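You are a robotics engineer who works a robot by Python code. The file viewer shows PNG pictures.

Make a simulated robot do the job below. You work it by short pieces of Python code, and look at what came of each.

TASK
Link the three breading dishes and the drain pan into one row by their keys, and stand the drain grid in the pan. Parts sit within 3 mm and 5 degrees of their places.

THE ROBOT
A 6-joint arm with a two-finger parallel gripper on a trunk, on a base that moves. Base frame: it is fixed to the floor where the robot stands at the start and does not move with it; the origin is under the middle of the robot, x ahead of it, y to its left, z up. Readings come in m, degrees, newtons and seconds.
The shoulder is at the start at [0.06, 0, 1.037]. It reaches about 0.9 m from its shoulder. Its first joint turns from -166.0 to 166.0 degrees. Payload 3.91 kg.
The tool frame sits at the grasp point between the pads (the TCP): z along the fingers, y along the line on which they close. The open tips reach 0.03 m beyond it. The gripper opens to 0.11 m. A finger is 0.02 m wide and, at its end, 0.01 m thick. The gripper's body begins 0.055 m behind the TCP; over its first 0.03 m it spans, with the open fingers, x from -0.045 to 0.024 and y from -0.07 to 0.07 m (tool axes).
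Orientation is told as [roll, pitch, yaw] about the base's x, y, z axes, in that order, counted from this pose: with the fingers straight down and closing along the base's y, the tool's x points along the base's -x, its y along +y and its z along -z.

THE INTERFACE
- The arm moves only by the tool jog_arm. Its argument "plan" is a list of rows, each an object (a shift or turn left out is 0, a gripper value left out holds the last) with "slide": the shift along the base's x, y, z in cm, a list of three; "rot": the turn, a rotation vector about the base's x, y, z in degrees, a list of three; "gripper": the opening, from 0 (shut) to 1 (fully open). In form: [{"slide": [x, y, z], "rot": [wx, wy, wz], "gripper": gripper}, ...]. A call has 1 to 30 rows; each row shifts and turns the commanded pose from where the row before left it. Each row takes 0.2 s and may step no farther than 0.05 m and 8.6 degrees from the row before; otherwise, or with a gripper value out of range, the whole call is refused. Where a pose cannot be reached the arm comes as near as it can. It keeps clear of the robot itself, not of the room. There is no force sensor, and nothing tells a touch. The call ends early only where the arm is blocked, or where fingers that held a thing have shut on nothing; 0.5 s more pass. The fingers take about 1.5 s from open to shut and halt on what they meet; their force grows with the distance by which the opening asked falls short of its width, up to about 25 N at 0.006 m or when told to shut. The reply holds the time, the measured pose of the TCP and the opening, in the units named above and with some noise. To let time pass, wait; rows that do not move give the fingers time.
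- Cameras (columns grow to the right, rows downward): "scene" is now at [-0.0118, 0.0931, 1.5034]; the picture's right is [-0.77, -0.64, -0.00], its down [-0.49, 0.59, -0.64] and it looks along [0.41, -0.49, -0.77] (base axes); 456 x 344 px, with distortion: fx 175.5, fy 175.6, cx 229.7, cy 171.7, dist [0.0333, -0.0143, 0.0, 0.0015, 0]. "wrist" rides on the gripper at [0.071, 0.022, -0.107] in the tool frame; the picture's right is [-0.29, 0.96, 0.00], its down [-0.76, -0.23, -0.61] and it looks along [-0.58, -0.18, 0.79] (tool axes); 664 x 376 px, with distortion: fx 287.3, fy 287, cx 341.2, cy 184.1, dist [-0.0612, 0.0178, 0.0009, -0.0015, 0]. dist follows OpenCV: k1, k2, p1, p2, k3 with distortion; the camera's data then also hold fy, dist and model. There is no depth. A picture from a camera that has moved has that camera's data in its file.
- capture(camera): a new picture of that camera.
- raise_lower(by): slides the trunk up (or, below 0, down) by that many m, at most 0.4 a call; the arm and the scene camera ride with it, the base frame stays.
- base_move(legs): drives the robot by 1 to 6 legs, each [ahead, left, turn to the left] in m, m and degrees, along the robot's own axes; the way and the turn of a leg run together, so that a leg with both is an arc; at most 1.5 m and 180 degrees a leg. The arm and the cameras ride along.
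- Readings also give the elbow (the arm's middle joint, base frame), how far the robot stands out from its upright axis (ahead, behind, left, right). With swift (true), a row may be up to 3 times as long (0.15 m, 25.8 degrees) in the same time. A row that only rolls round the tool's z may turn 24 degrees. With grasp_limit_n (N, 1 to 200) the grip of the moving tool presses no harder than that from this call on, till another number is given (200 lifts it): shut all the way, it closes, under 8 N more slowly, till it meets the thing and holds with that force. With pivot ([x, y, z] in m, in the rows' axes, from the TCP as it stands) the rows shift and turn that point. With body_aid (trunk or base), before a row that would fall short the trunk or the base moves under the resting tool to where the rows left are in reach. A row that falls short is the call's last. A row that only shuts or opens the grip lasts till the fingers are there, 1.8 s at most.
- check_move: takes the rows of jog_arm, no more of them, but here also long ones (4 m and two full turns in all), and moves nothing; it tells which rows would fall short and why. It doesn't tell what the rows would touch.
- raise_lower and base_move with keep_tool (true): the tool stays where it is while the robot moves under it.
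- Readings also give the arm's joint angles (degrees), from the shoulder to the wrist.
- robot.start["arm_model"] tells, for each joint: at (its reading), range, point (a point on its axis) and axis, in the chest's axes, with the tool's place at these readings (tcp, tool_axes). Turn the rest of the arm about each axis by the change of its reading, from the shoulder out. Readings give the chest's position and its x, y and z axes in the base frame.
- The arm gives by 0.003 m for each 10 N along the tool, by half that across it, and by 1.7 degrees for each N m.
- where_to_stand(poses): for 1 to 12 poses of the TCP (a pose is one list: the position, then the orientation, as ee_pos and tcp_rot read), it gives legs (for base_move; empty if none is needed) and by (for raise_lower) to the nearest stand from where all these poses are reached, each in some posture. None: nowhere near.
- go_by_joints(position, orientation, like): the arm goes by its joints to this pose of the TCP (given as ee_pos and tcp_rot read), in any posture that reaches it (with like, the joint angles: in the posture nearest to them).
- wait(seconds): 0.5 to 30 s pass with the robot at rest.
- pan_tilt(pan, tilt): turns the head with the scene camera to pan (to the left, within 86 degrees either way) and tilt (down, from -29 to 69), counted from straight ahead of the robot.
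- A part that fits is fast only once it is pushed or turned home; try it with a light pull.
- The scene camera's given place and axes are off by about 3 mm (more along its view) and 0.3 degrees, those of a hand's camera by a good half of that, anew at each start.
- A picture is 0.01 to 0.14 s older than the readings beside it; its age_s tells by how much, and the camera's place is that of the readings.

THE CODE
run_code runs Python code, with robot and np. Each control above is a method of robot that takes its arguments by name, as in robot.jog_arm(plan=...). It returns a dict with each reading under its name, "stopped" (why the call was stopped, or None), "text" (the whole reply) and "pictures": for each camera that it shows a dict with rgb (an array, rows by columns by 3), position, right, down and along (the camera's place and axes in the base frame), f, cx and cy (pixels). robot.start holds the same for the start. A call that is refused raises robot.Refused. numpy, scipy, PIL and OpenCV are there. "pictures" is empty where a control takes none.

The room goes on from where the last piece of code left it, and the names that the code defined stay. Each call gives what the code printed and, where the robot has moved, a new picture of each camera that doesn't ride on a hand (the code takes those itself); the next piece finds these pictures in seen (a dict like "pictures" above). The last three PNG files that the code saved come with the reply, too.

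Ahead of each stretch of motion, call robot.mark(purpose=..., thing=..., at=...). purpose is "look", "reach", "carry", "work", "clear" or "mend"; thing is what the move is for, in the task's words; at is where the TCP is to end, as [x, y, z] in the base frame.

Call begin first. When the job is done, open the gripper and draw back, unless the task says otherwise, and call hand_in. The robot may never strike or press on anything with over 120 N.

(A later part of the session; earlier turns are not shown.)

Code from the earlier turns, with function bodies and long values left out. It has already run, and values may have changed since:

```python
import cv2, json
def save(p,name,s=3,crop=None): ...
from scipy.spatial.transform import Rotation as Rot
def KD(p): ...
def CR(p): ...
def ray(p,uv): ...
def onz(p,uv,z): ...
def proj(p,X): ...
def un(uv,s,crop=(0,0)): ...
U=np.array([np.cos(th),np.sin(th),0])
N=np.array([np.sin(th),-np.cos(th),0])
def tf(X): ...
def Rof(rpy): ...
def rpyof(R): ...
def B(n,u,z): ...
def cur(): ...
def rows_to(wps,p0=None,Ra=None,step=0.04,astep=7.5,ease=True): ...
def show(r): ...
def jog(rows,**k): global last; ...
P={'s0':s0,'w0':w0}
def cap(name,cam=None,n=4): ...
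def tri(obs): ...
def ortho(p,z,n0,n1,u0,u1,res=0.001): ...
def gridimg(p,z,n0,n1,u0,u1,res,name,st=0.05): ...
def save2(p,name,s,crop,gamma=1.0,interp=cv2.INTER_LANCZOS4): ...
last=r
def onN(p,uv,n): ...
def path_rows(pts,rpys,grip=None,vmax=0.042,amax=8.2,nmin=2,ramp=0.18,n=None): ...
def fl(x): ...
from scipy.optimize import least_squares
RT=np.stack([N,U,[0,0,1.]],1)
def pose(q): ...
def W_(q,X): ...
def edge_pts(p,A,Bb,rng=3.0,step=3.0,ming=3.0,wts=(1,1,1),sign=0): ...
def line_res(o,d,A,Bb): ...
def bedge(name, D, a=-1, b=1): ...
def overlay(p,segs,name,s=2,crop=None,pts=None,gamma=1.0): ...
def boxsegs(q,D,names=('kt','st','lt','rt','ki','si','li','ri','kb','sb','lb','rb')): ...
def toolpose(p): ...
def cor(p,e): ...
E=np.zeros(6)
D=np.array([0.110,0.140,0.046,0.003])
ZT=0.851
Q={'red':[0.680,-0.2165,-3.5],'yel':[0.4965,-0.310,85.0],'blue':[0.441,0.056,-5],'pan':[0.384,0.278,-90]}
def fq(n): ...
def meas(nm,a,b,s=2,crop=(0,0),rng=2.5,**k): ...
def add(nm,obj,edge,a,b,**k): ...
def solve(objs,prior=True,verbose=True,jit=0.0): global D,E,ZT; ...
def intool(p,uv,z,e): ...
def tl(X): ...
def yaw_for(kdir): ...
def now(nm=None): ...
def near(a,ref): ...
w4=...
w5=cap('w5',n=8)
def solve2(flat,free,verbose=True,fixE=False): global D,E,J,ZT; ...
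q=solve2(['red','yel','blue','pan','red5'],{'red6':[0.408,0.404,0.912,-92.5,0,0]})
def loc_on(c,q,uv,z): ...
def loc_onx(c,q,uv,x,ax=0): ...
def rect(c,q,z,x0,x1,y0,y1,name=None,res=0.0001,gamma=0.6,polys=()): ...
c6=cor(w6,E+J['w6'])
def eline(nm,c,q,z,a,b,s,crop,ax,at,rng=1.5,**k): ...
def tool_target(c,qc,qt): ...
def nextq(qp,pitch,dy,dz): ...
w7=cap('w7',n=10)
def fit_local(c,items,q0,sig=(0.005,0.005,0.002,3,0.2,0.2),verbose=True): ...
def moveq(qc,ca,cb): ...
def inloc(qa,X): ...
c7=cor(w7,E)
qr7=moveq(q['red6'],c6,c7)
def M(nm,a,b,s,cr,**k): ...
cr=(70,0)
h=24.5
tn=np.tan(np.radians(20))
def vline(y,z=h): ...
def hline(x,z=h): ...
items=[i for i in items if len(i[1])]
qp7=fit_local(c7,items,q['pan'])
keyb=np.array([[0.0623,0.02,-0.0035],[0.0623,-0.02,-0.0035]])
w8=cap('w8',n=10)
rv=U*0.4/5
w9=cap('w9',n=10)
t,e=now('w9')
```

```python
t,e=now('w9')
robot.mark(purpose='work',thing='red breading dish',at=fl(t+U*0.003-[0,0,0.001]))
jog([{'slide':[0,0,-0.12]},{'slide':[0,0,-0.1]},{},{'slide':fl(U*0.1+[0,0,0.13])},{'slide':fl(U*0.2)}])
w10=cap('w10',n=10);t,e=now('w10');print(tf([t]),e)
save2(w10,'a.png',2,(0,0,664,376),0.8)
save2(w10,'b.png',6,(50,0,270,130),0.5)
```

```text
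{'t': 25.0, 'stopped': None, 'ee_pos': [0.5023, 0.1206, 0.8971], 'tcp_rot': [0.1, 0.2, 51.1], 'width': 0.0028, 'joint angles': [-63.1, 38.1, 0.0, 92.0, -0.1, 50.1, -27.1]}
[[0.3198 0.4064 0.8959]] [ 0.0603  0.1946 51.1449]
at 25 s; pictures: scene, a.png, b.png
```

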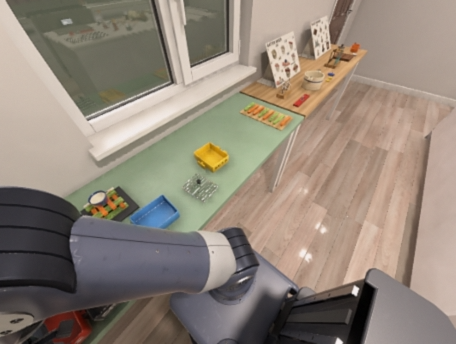

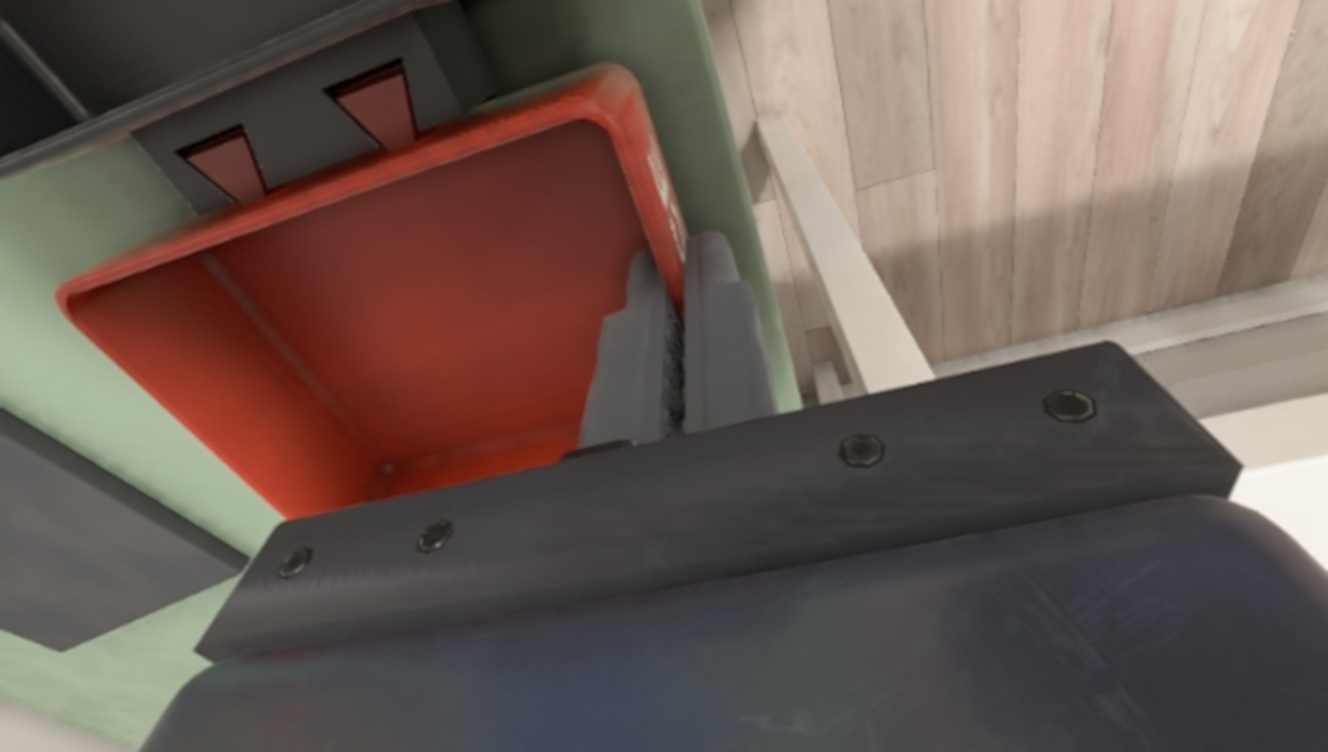

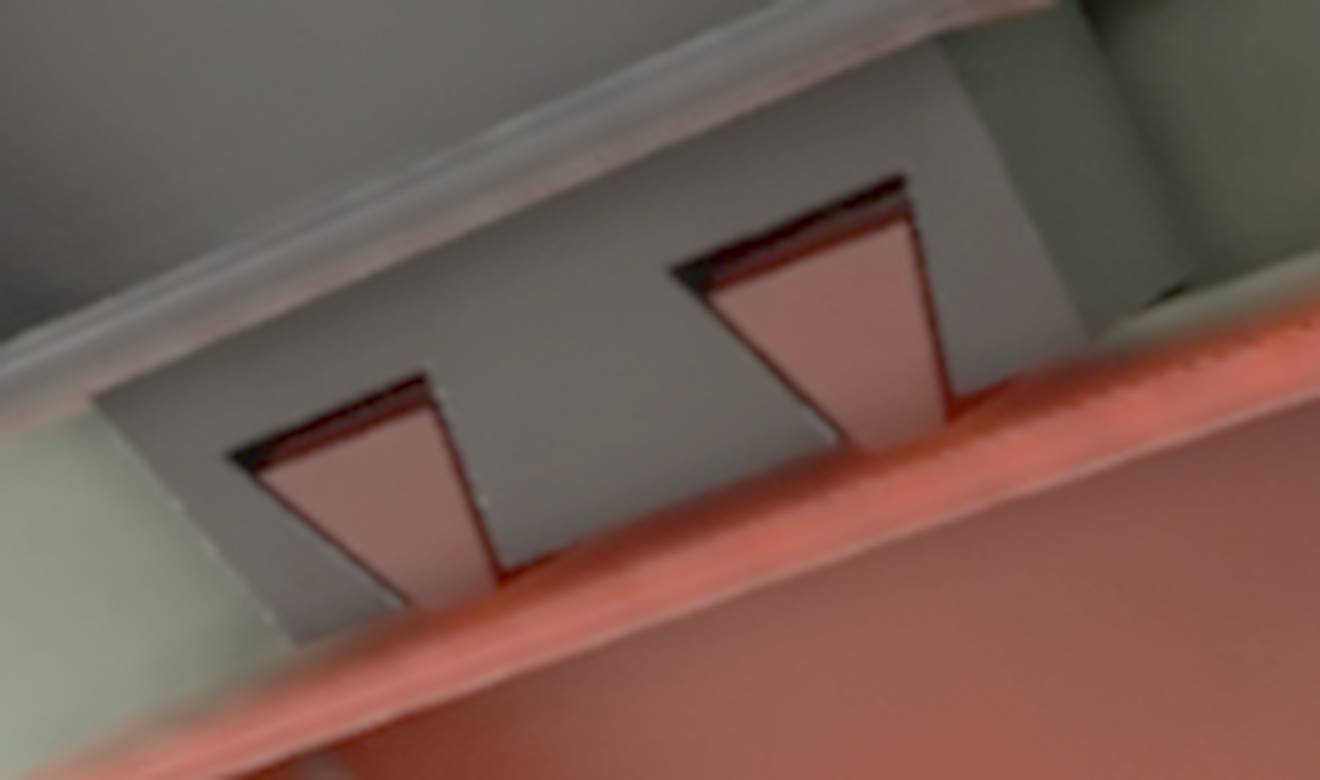

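```python
t,e=now('w10')
robot.mark(purpose='clear',thing='red breading dish',at=fl(t+[0,0,0.06]))
jog([{'slide':fl(-U*0.26)},{'gripper':0.33}])
w11=cap('w11',n=10);t,e=now('w11');print(tf([t]),e)
save2(w11,'b.png',6,(50,0,270,130),0.5)
t=(t+np.array(last['ee_pos']))/2
g=W_(fq('yel'),[0.001,-D[1]/2+0.0015,0])[0];g[2]=0.8965;yg=yaw_for(Q['yel'][2])-360;gt=tf([g])[0]
kn=[t,t+[0,0,0.06],B(0.37,0.28,1.0),B(0.48,-0.08,1.01),B(gt[0]-0.003,gt[1]+0.006,0.965),g]
rp=[e,[0,0,e[2]-2],[0,0,e[2]-35],[0,0,e[2]-120],[0,0,yg+2],[0,0,yg]]
rows=path_rows(kn,rp,vmax=0.036,amax=8.2,n=30,ramp=0.12)
print(np.round([np.linalg.norm(r['slide']) for r in rows],1));print(np.round([np.linalg.norm(r['rot']) for r in rows],1))
print(tf(t+np.cumsum([r['slide'] for r in rows],0)/100)[[0,1,2,3,4,-6,-5,-4,-3,-2,-1]])
ck=robot.check_move(plan=rows)['text'];print(ck)
```

```text
{'t': 25.9, 'stopped': None, 'ee_pos': [0.5011, 0.1217, 0.8949], 'tcp_rot': [0.0, 0.2, 51.7], 'width': 0.0371, 'joint angles': [-63.1, 38.1, 0.0, 92.4, -0.1, 49.7, -27.6]}
[[0.3193 0.4063 0.8932]] [ 0.0989  0.2164 51.7448]
[1.6 2.2 2.1 2.  3.4 4.2 4.  3.3 3.3 3.4 3.4 3.4 3.5 3.4 3.4 3.4 3.3 3.3 3.2 3.6 3.8 3.8 3.7 3.3 2.7 2.  1.4 2.4 2.4 1.6]
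[0.1 0.6 1.3 4.1 7.7 9.4 9.2 7.8 7.6 7.6 7.6 7.6 7.6 7.6 7.6 7.6 7.6 7.6 7.8 8.9 9.6 9.7 9.3 8.3 6.8 4.7 2.2 1.  0.5 0.1]
[[ 0.3189  0.4059  0.9102]
 [ 0.3189  0.4059  0.9327]
 [ 0.3189  0.4059  0.954 ]
 [ 0.3237  0.3946  0.9699]
 [ 0.336   0.3656  0.9834]
 [ 0.555  -0.2901  0.9819]
 [ 0.5615 -0.3067  0.9725]
 [ 0.5646 -0.3139  0.9607]
 [ 0.5661 -0.317   0.9367]
 [ 0.5669 -0.3184  0.9127]
 [ 0.567  -0.3187  0.8965]]
every row is in reach
at 26 s; pictures: scene, b.png
```

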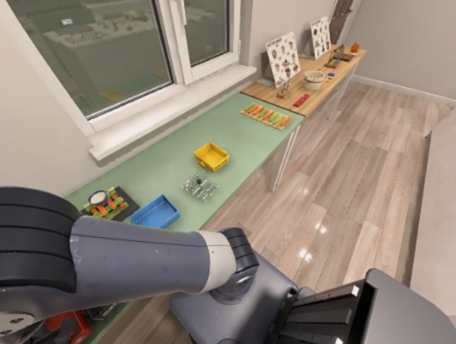

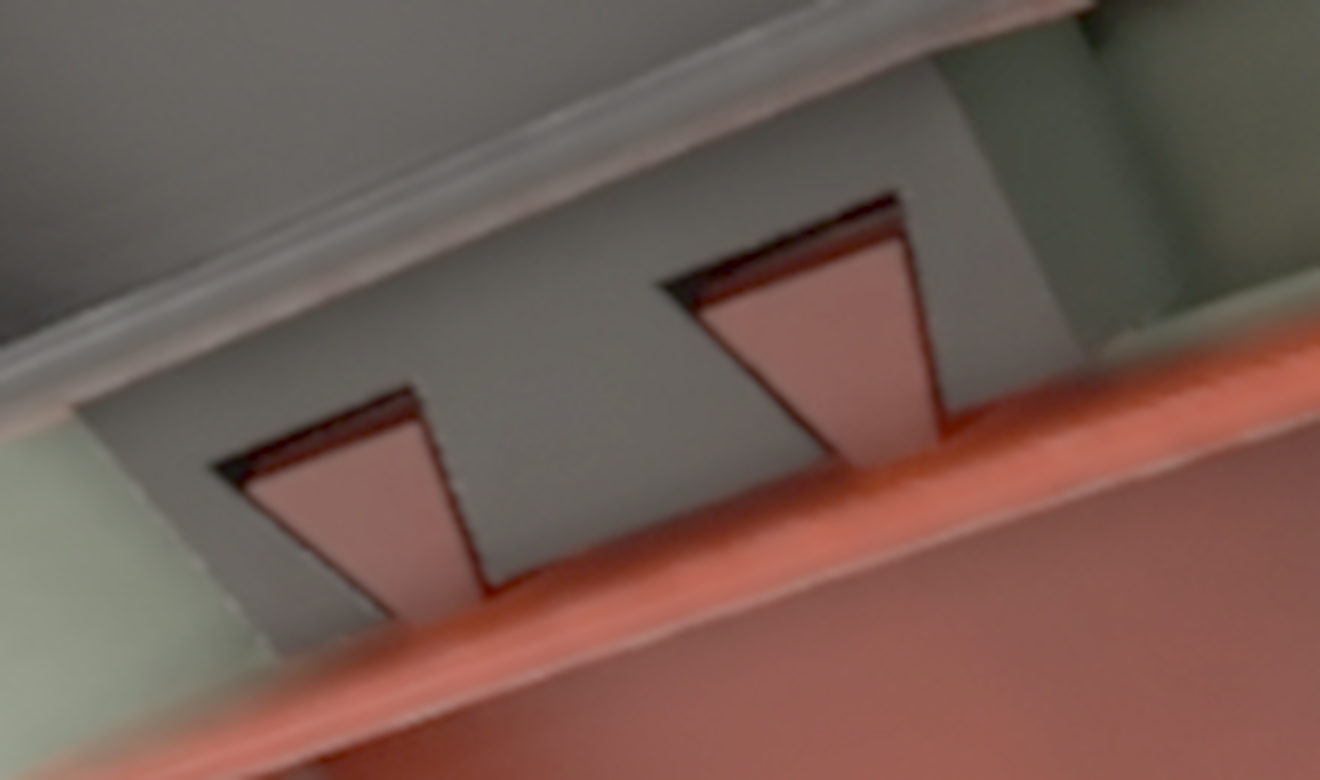

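```python
robot.mark(purpose='reach',thing='yellow breading dish',at=fl(g))
jog(rows,swift=True)
w12=cap('w12',n=8);t,e=now('w12');print(tf([t]),e)
overlay(cor(w12,E),boxsegs(fq('yel'),D),'a.png',2)
```

```text
{'t': 33.0, 'stopped': None, 'ee_pos': [0.2484, -0.6012, 0.8967], 'tcp_rot': [0.2, 0.0, -133.4], 'width': 0.0371, 'joint angles': [36.0, 53.4, 0.0, 62.8, 0.1, 63.6, 58.4]}
[[ 0.5659 -0.319   0.8952]] [   0.1031    0.0154 -133.5345]
at 33 s; pictures: scene, a.png
```

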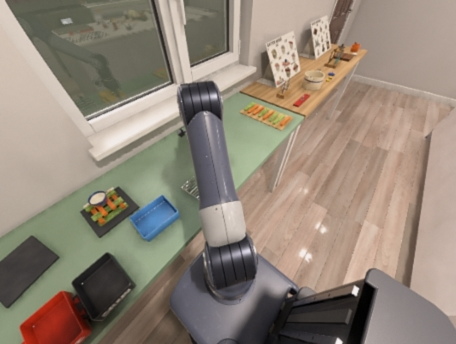

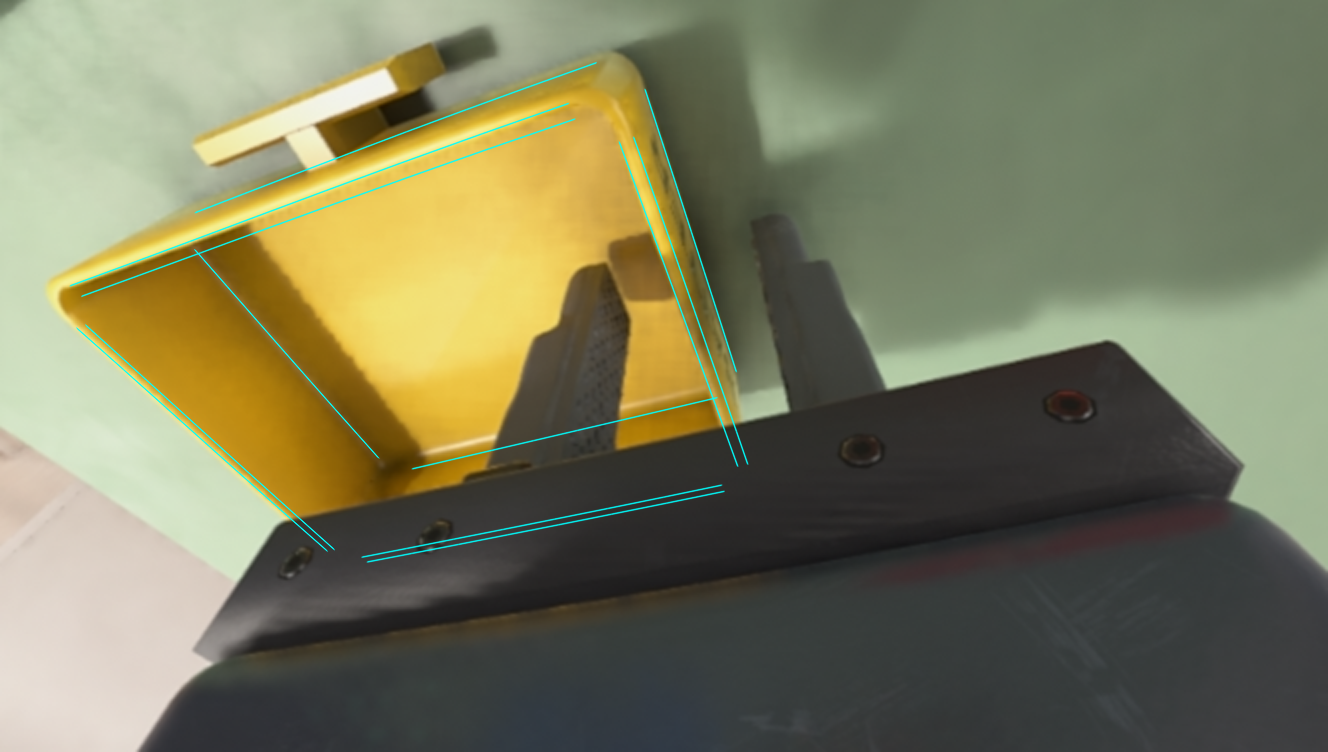

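```python
jog([{'gripper':0.0}])
w13=cap('w13',n=8);t,e=now('w13');print(tf([t]),e)
assert 0.0015<last['width']<0.005
t=g.copy();y0=yg
kn=[t,B(0.563,-0.313,0.955),B(0.52,-0.19,0.995),B(0.42,0.16,1.0),B(0.333,0.522,0.982),B(0.328,0.5385,0.944)]
rp=[[0,0,y0],[0,0,y0+3],[0,0,y0+35],[0,0,y0+108],[0,0,47.5],[0,0,51.4]]
rows=path_rows(kn,rp,vmax=0.036,amax=8.2,n=30,ramp=0.12)
print(np.round([np.linalg.norm(r['slide']) for r in rows],1));print(np.round([np.linalg.norm(r['rot']) for r in rows],1))
print(tf(t+np.cumsum([r['slide'] for r in rows],0)/100)[[0,1,2,3,4,-6,-5,-4,-3,-2,-1]])
ck=robot.check_move(plan=rows)['text'];print(ck)
if ck.startswith('every'):
    robot.mark(purpose='carry',thing='yellow breading dish',at=fl(B(0.321,0.538,0.8965)))
    jog(rows,swift=True)
    w14=cap('w14',n=10);t,e=now('w14');print(tf([t]),e)
    save2(w14,'a.png',2,(0,0,664,376),0.8)
    save2(w14,'b.png',6,(70,0,290,130),0.8)
    save2(w13,'c.png',6,(70,0,290,130),0.8)
```

```text
{'t': 34.0, 'stopped': None, 'ee_pos': [0.2481, -0.6012, 0.8984], 'tcp_rot': [0.1, 0.0, -133.4], 'width': 0.0029, 'joint angles': [35.9, 53.4, 0.0, 62.8, 0.1, 63.6, 58.4]}
[[ 0.5657 -0.3186  0.8952]] [   0.0071    0.0129 -133.5161]
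[1.7 2.4 2.1 2.5 3.8 4.2 3.8 3.4 3.5 3.5 3.6 3.6 3.6 3.6 3.6 3.6 3.6 3.7 3.9 4.1 4.1 4.1 3.9 3.7 3.4 3.  2.5 1.6 2.2 1.7]
[0.2 1.  2.1 5.6 8.8 9.8 8.6 7.5 7.4 7.2 7.1 7.1 7.  7.  6.9 7.  7.  7.2 7.6 7.8 7.9 7.8 7.6 7.2 6.7 6.  5.1 3.4 2.  1.2]
[[ 0.5667 -0.3183  0.9136]
 [ 0.5653 -0.3164  0.937 ]
 [ 0.5625 -0.3122  0.957 ]
 [ 0.5551 -0.2937  0.9721]
 [ 0.5433 -0.2601  0.9841]
 [ 0.3495  0.4571  0.991 ]
 [ 0.3424  0.4862  0.988 ]
 [ 0.3363  0.5101  0.9845]
 [ 0.3321  0.5252  0.9798]
 [ 0.3295  0.5336  0.9599]
 [ 0.328   0.5385  0.944 ]]
every row is in reach
{'t': 35.5, 'stopped': 'stopped in row 5: the held thing left the tool; the commanded pose is now the measured one', 'ee_pos': [0.2553, -0.5677, 0.9746], 'tcp_rot': [-0.1, 0.0, -122.9], 'width': 0.0, 'joint angles': [34.2, 43.2, 0.0, 66.7, 0.0, 70.0, 49.7]}
[[ 0.5523 -0.2882  0.9739]] [   0.077     0.0255 -122.9407]
at 35 s; pictures: scene, a.png, b.png, c.png
```

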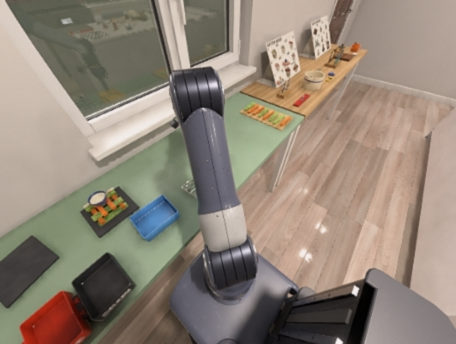

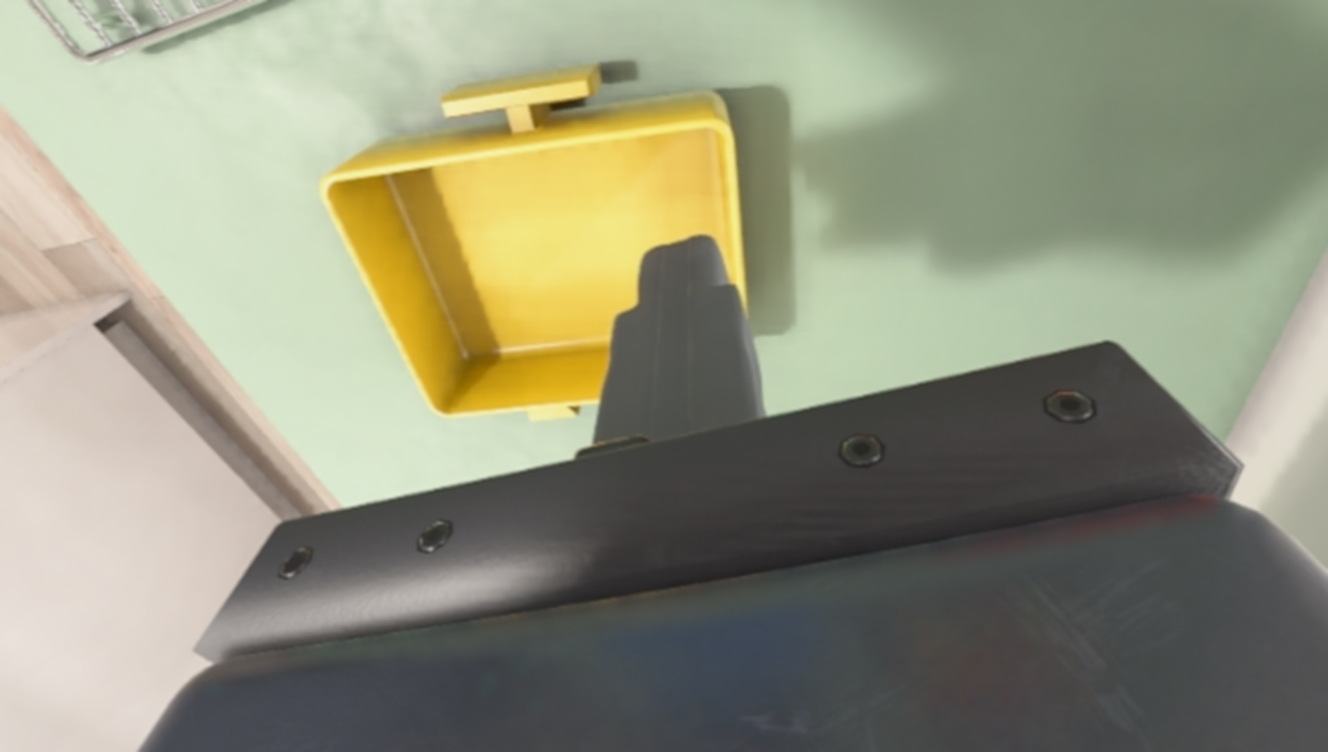

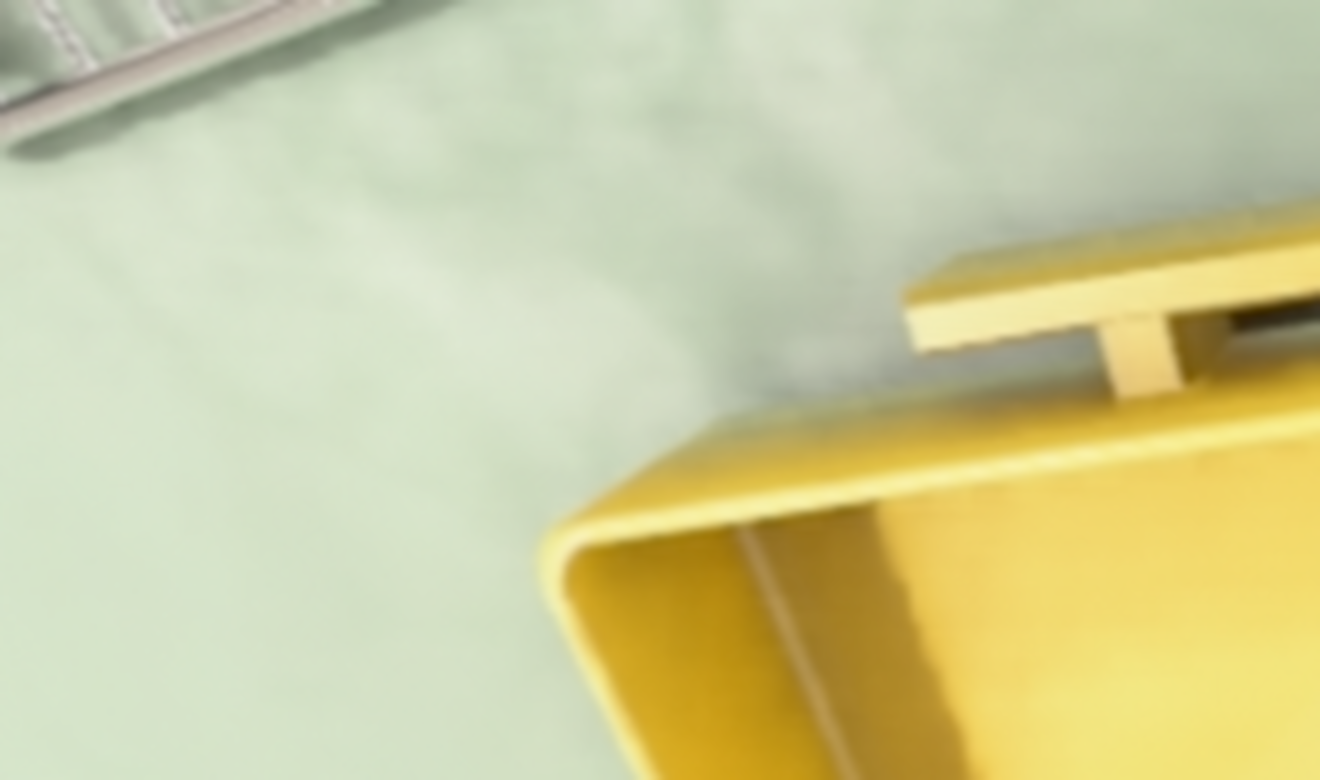

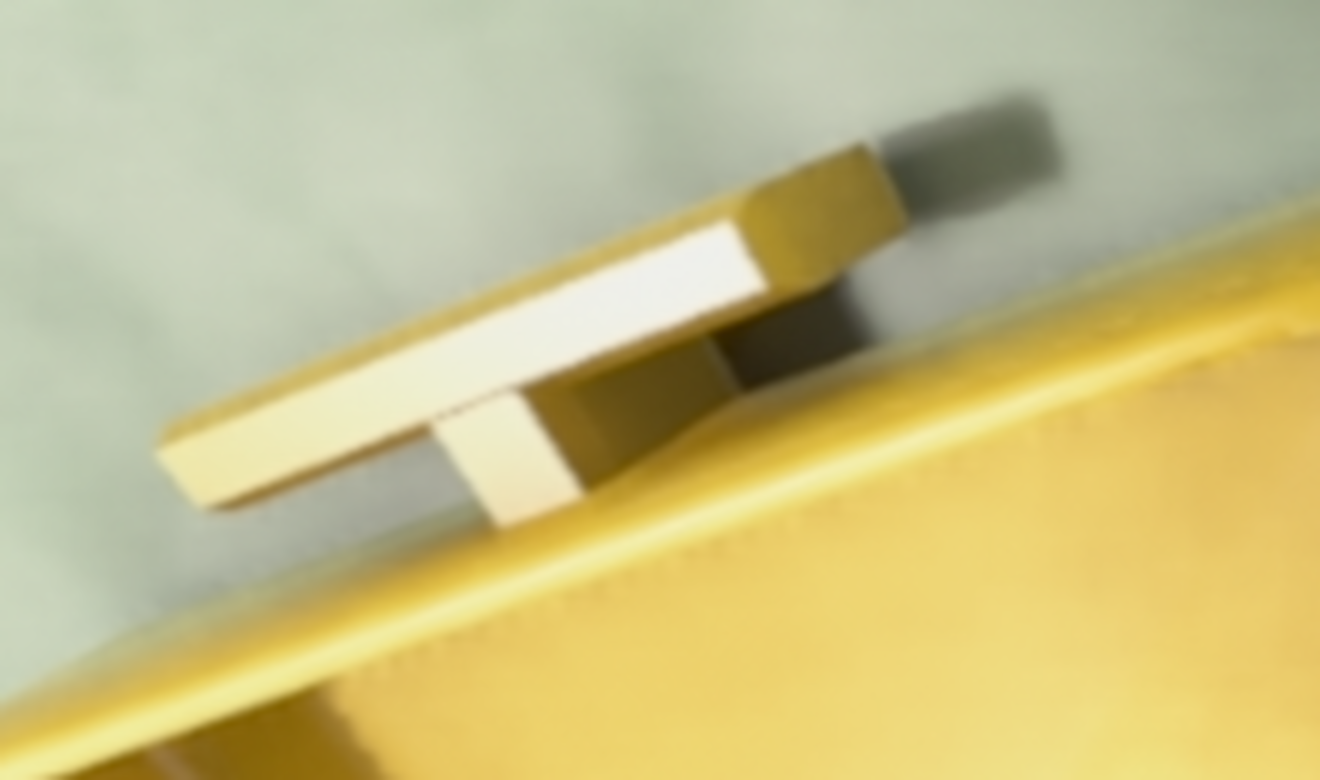

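```python
print(last['text'])
def medge(nm,ed,a,b,s=2,cr=(0,0),**k): return (bedge(ed,D)*1000,meas(nm,a,b,s=s,crop=cr,**k))
c14=cor(w14,E)
it=[medge('w14','lt',[328,208],[428,405]),medge('w14','st',[452,416],[522,412]),medge('w14','kb',[560,112],[700,92]),medge('w14','kb',[395,139],[490,123]),medge('w14','rt',[736,140],[746,280]),medge('w14','ki',[345,180],[428,168])]
qy14=fit_local(c14,it,fq('yel'),sig=(0.02,0.02,0.002,10,0.2,0.2));print(fq('yel'))
overlay(c14,boxsegs(fq('yel'),D),'a.png',2)
save2(w12,'b.png',2,(0,0,664,376));save2(w13,'c.png',2,(0,0,664,376))
```

```text
t: 35.5
ee_pos: [0.2553, -0.5677, 0.9746]
tcp_rot: [-0.1, 0.0, -122.9]
width: 0.0
joint angles: [34.2, 43.2, 0.0, 66.7, 0.0, 70.0, 49.7]
elbow: [0.1696, -0.2758, 1.3251]
joints allow a turn about the tool's z of: [120.0, -220.0]
trunk travel left (down, up): [-0.477, 0.113]
robot x, y, heading: [0.0566, -0.0181, -38.8]
stands out: [0.56, 0.296, 0.296, 0.353]
chest position: [0.0543, -0.0211, 1.0369]
chest axes: [[0.7765, -0.6301, -0.0008], [0.6301, 0.7765, 0.0003], [0.0004, -0.0007, 1.0]]
head pan, tilt: [-50.4, 50.1]
stopped in row 5: the held thing left the tool; the commanded pose is now the measured one
[ 0.498  -0.3129  0.8509 85.9515  0.0663  0.4217] sd [0.0002 0.0002 0.0004 0.1529 0.2137 0.2571] ['-0.28/0.19', '0.43/0.07', '0.24/0.17', '-1.47/0.15', '0.18/0.13', '0.20/0.06']
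[np.float64(0.49908954666458943), np.float64(-0.3136827149723175), np.float64(0.8526338152578811), np.float64(84.92755482567311)]
at 35 s; pictures: a.png, b.png, c.png
```

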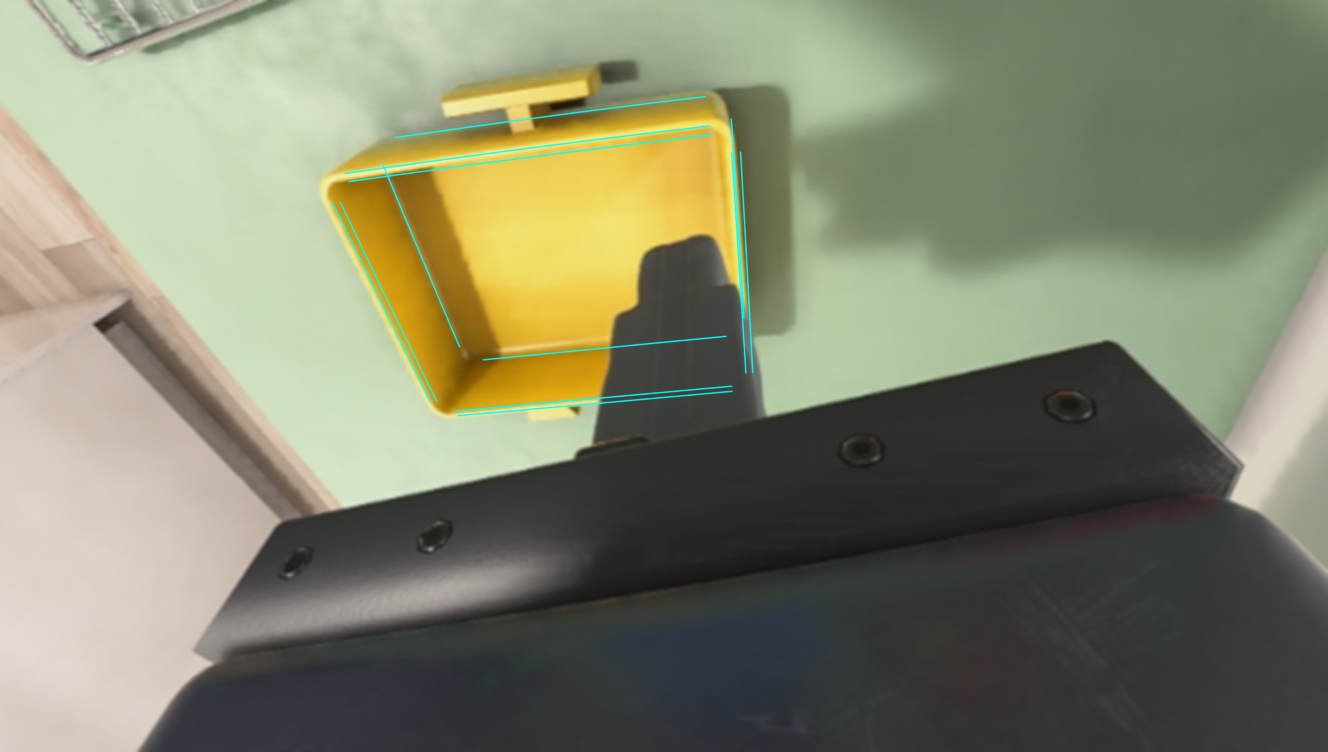

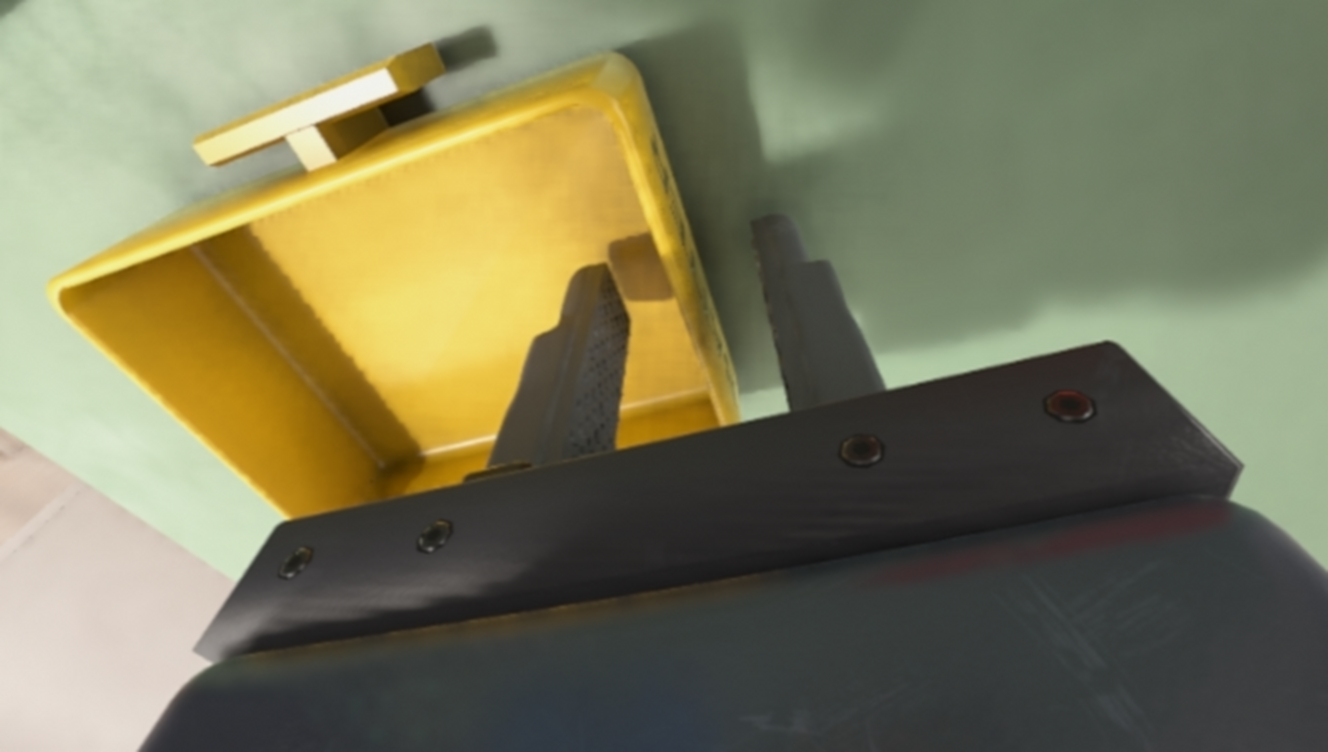

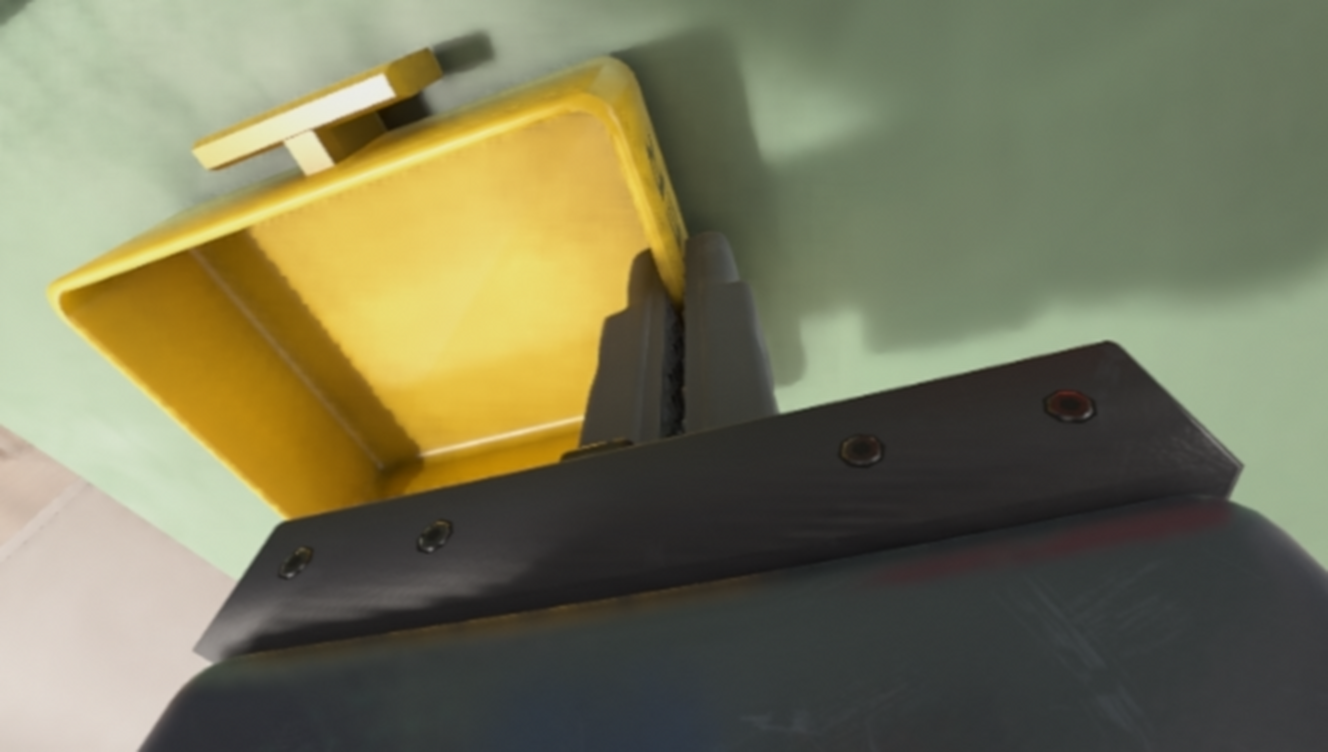

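```python
def wl(nm,a,b,z,rng=3,**k):
    pts=meas(nm,a,b,rng=rng,ming=1.0,**k);X=tf(onz(cor(P[nm],E),pts,z))[:,:2];m=X.mean(0);v=np.linalg.svd(X-m)[2][0]
    ang=np.degrees(np.arctan2(v[1],v[0]));ang=(ang+45)%90-45
    return '%s %.2f n%d'%(m,ang,len(pts))
print('w2 ',wl('w2',[420,20],[115,485],0.85),'|',wl('w2',[592,203],[706,121],0.852))
print('w12',wl('w12',[10,436],[220,574],0.85),'|',wl('w12',[62,318],[278,512],0.895),'|',wl('w12',[445,111],[590,57],0.852),'|',wl('w12',[210,135],[420,46],0.866))
print('w13',wl('w13',[10,436],[220,574],0.85),'|',wl('w13',[62,320],[278,513],0.895),'|',wl('w13',[445,114],[590,61],0.852),'|',wl('w13',[210,138],[420,50],0.866))
print('w14',wl('w14',[10,114],[330,500],0.85),'|',wl('w14',[328,208],[428,405],0.895),'|',wl('w14',[560,112],[700,92],0.852),'|',wl('w14',[462,86],[590,66],0.853),'|',wl('w14',[452,416],[522,412],0.895))
def shift(a,b,cr):
    A=cv2.cvtColor(a['rgb'],cv2.COLOR_RGB2GRAY)[cr[1]:cr[3],cr[0]:cr[2]].astype(np.float32);Bq=cv2.cvtColor(b['rgb'],cv2.COLOR_RGB2GRAY)[cr[1]:cr[3],cr[0]:cr[2]].astype(np.float32)
    m=np.eye(2,3,dtype=np.float32)
    try: cc_,m=cv2.findTransformECC(A,Bq,m,cv2.MOTION_TRANSLATION,(3,100,1e-6),None,3)
    except Exception as ex: return None
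    return m[:,2],cc_
print('bg',shift(w12,w13,(0,235,45,290)),'key',shift(w12,w13,(90,15,250,95)))
print('bg',shift(w4,w5,(0,265,90,376)),'key',shift(w4,w5,(90,15,250,95)))
print('9-10 slate',shift(w9,w10,(0,270,100,335)),'pan',shift(w9,w10,(10,20,100,75)))
```

```text
w2  [ 0.2943 -0.603 ] -0.24 n102 | [ 0.431  -0.3051] -5.26 n35
w12 [ 0.2968 -0.3384] -1.08 n62 | [ 0.4329 -0.293 ] -5.89 n69 | [ 0.546  -0.2627] -5.36 n32 | [ 0.4992 -0.2441] -5.28 n42
w13 [ 0.2972 -0.3377] -1.16 n62 | [ 0.4314 -0.2936] -5.90 n70 | [ 0.5441 -0.2628] -5.31 n34 | [ 0.5066 -0.2446] -3.41 n24
w14 [ 0.2973 -0.2917] -0.60 n87 | [ 0.4303 -0.3066] -4.63 n52 | [ 0.5344 -0.2605] -4.51 n23 | [ 0.5018 -0.2437] -4.20 n31 | [ 0.4489 -0.3613] -4.34 n17
bg None key (array([-1.0194,  2.3776], dtype=float32), 0.9829287508210167)
bg (array([-0.7936,  0.4412], dtype=float32), 0.9947381480988777) key (array([-3.5679,  0.3351], dtype=float32), 0.99423148543632)
9-10 slate (array([ 0.3714, -0.2821], dtype=float32), 0.9894244752635948) pan (array([-4.2676, -3.1506], dtype=float32), 0.982553653121759)
at 35 s; pictures: none, as the robot has not moved
```

```python
t,e=now('w14');t=np.array(last['ee_pos'])*0.5+t*0.5
qy=[qy14[0],qy14[1],ZT,85.75]
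g=W_(qy,[0.002,-D[1]/2+0.0015,0])[0];g[2]=0.8945;yg=yaw_for(qy[3])-360
rows=path_rows([t,np.r_[g[:2]+(t-g)[:2]*0.06,0.945],g],[e,[0,0,yg+0.4],[0,0,yg]],grip=0.3,vmax=0.018,amax=2.6)
print(tf(t+np.cumsum([r['slide'] for r in rows],0)/100))
robot.mark(purpose='mend',thing='yellow breading dish',at=fl(g))
jog(rows)
w15=cap('w15',n=3)
jog([{'gripper':0.0},{}])
w16=cap('w16',n=3);print(last['text'])
robot.mark(purpose='carry',thing='yellow breading dish',at=fl(B(0.321,0.538,0.8965)))
jog([{'slide':[0,0,z],'gripper':0.0} for z in (0.3,0.6,0.7)])
w17=cap('w17',n=8)
print(shift(w16,w17,(90,15,250,95)))
save2(w16,'a.png',2,(0,0,664,376));save2(w17,'b.png',2,(0,0,664,376))
```

```text
[[ 0.554  -0.2922  0.9729]
 [ 0.5574 -0.2989  0.9693]
 [ 0.5607 -0.3054  0.9637]
 [ 0.5633 -0.3105  0.9568]
 [ 0.5649 -0.3136  0.949 ]
 [ 0.5654 -0.3147  0.9403]
 [ 0.5657 -0.3153  0.9291]
 [ 0.566  -0.3157  0.9156]
 [ 0.5661 -0.3159  0.9023]
 [ 0.5661 -0.316   0.8945]]
{'t': 38.0, 'stopped': None, 'ee_pos': [0.25, -0.6, 0.8949], 'tcp_rot': [-0.3, 0.0, -132.2], 'width': 0.0329, 'joint angles': [35.6, 53.6, 0.0, 62.9, -0.1, 63.6, 57.5]}
{'t': 38.9, 'stopped': None, 'ee_pos': [0.2494, -0.6005, 0.8956], 'tcp_rot': [-0.2, 0.0, -132.3], 'width': 0.0026, 'joint angles': [35.7, 53.5, 0.0, 63.1, -0.1, 63.4, 57.4]}
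t: 38.9
ee_pos: [0.2494, -0.6005, 0.8956]
tcp_rot: [-0.2, 0.0, -132.3]
width: 0.0026
joint angles: [35.7, 53.5, 0.0, 63.1, -0.1, 63.4, 57.4]
elbow: [0.1753, -0.3235, 1.2814]
joints allow a turn about the tool's z of: [110.0, -230.0]
trunk travel left (down, up): [-0.477, 0.113]
robot x, y, heading: [0.0566, -0.0181, -38.8]
stands out: [0.574, 0.296, 0.296, 0.383]
chest position: [0.0544, -0.0212, 1.0368]
chest axes: [[0.7765, -0.6301, -0.0009], [0.6301, 0.7765, 0.0004], [0.0004, -0.0008, 1.0]]
head pan, tilt: [-50.4, 50.1]
{'t': 40.0, 'stopped': None, 'ee_pos': [0.251, -0.5992, 0.9103], 'tcp_rot': [-0.2, 0.0, -132.2], 'width': 0.0026, 'joint angles': [35.6, 52.1, 0.0, 62.6, 0.0, 65.3, 57.5]}
(array([ 0.6541, -0.0474], dtype=float32), 0.8873377345616279)
at 40 s; pictures: scene, a.png, b.png
```

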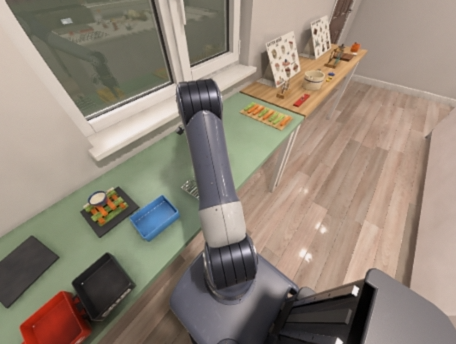

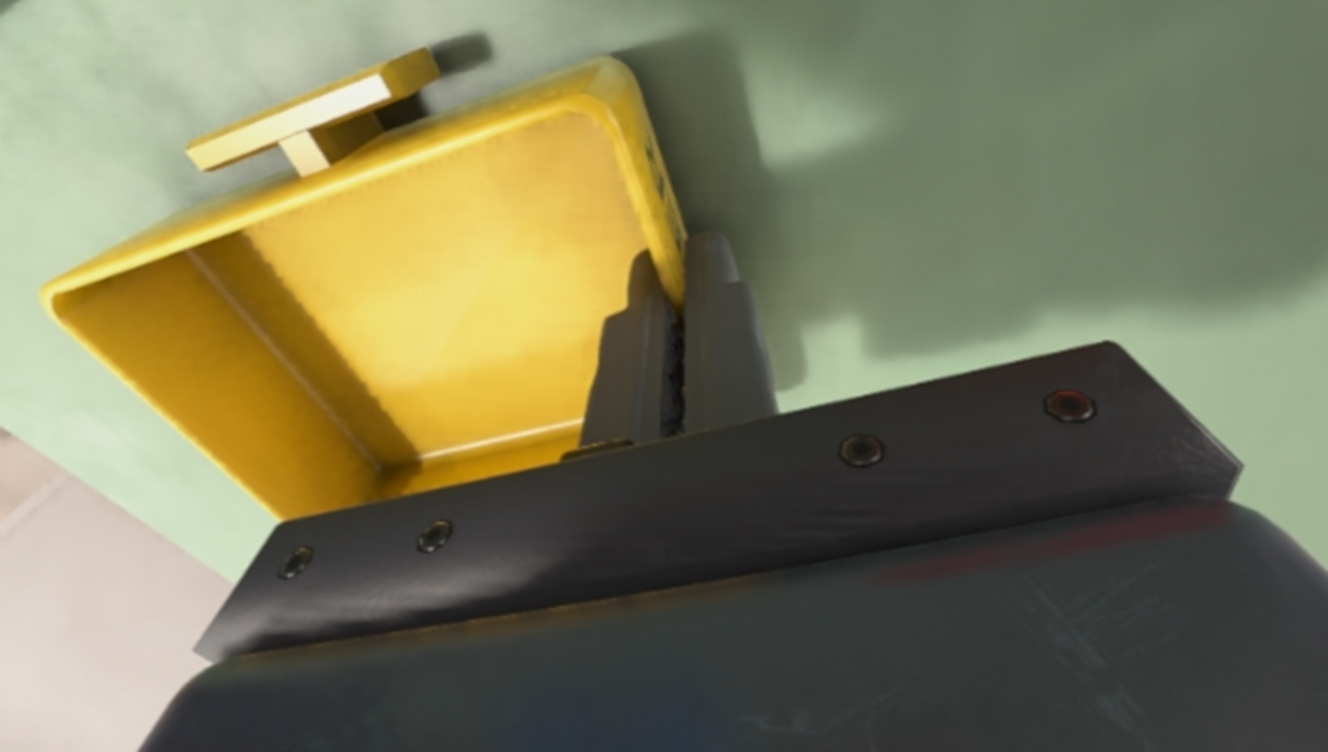

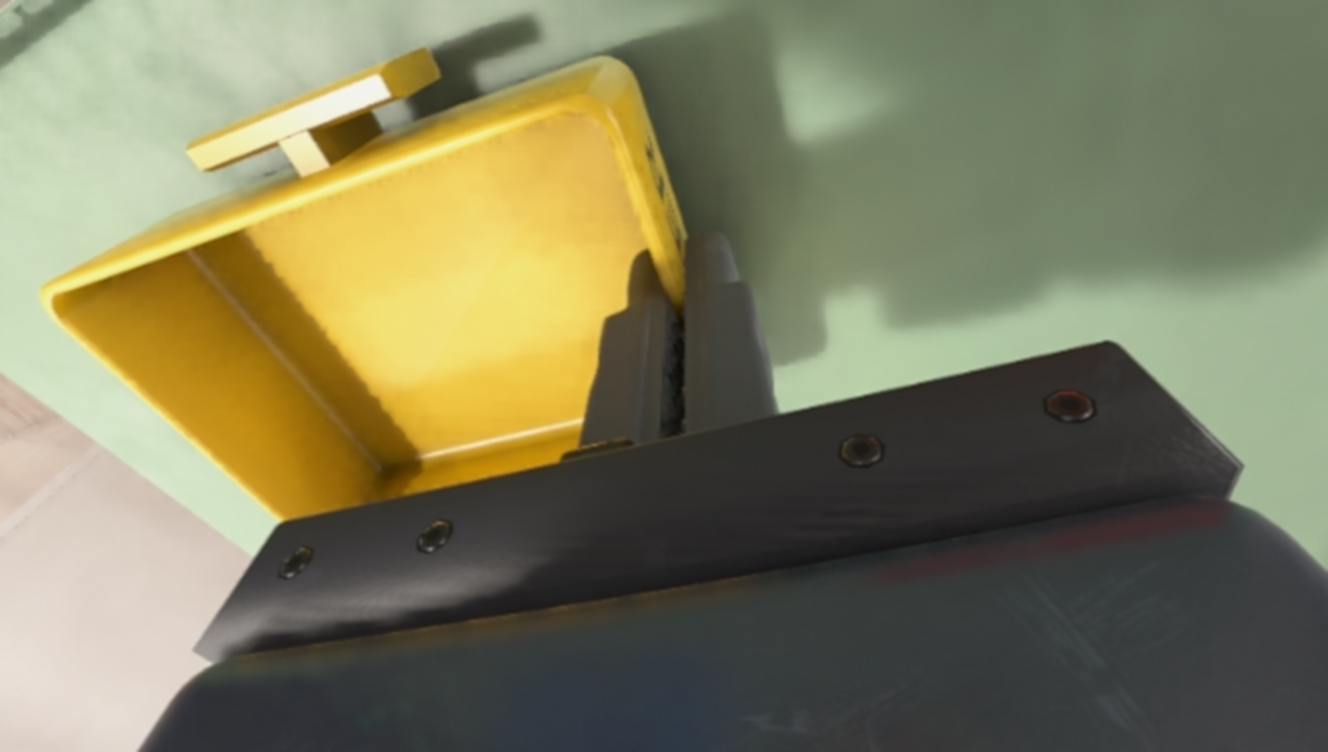

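```python
t=g+[0,0,0.016];y0=yg
kn=[t,B(0.560,-0.305,0.955),B(0.52,-0.19,0.988),B(0.42,0.16,0.99),B(0.335,0.520,0.978),B(0.328,0.5375,0.942)]
rp=[[0,0,y0],[0,0,y0+6],[0,0,y0+35],[0,0,y0+108],[0,0,45.5],[0,0,51.4]]
rows=path_rows(kn,rp,grip=0.0,vmax=0.036,amax=7.5,n=30,ramp=0.1)
print(np.round([np.linalg.norm(r['slide']) for r in rows],1));print(np.round([np.linalg.norm(r['rot']) for r in rows],1))
print(tf(t+np.cumsum([r['slide'] for r in rows],0)/100)[[0,1,2,3,4,-6,-5,-4,-3,-2,-1]])
ck=robot.check_move(plan=rows)['text'];print(ck)
if ck.startswith('every') and max(np.linalg.norm(r['rot']) for r in rows)<8.59:
    jog(rows)
    w18=cap('w18',n=10);t,e=now('w18');print(tf([t]),e)
    save2(w18,'a.png',2,(0,0,664,376),0.8)
    save2(w18,'b.png',6,(70,0,290,130),0.8)
```

```text
[1.7 2.3 2.  2.9 3.5 3.6 3.3 3.3 3.4 3.4 3.5 3.5 3.5 3.5 3.5 3.5 3.5 3.6 3.8 3.9 3.9 3.9 3.8 3.6 3.4 3.  2.6 1.9 2.2 1.7]
[1.7 2.9 4.9 6.9 7.7 7.7 7.1 7.  7.  7.  7.  6.9 6.9 6.9 6.8 6.8 6.7 6.8 6.8 6.9 6.9 6.8 6.7 6.6 6.4 6.1 5.9 4.9 3.3 2. ]
[[ 0.5646 -0.3139  0.9272]
 [ 0.5615 -0.3081  0.9494]
 [ 0.5558 -0.2953  0.9634]
 [ 0.5464 -0.2698  0.9748]
 [ 0.5354 -0.2375  0.983 ]
 [ 0.3544  0.4499  0.9844]
 [ 0.3471  0.4791  0.9824]
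 [ 0.3401  0.5041  0.9801]
 [ 0.3343  0.5221  0.9771]
 [ 0.3304  0.532   0.9578]
 [ 0.328   0.5375  0.942 ]]
every row is in reach
{'t': 46.6, 'stopped': None, 'ee_pos': [0.591, 0.2212, 0.9429], 'tcp_rot': [0.7, 0.1, 51.4], 'width': 0.0026, 'joint angles': [-68.4, 49.7, 0.0, 61.0, 0.5, 69.5, -22.4]}
[[0.3289 0.5391 0.9404]] [ 0.5227  0.0046 51.4519]
at 47 s; pictures: scene, a.png, b.png
```

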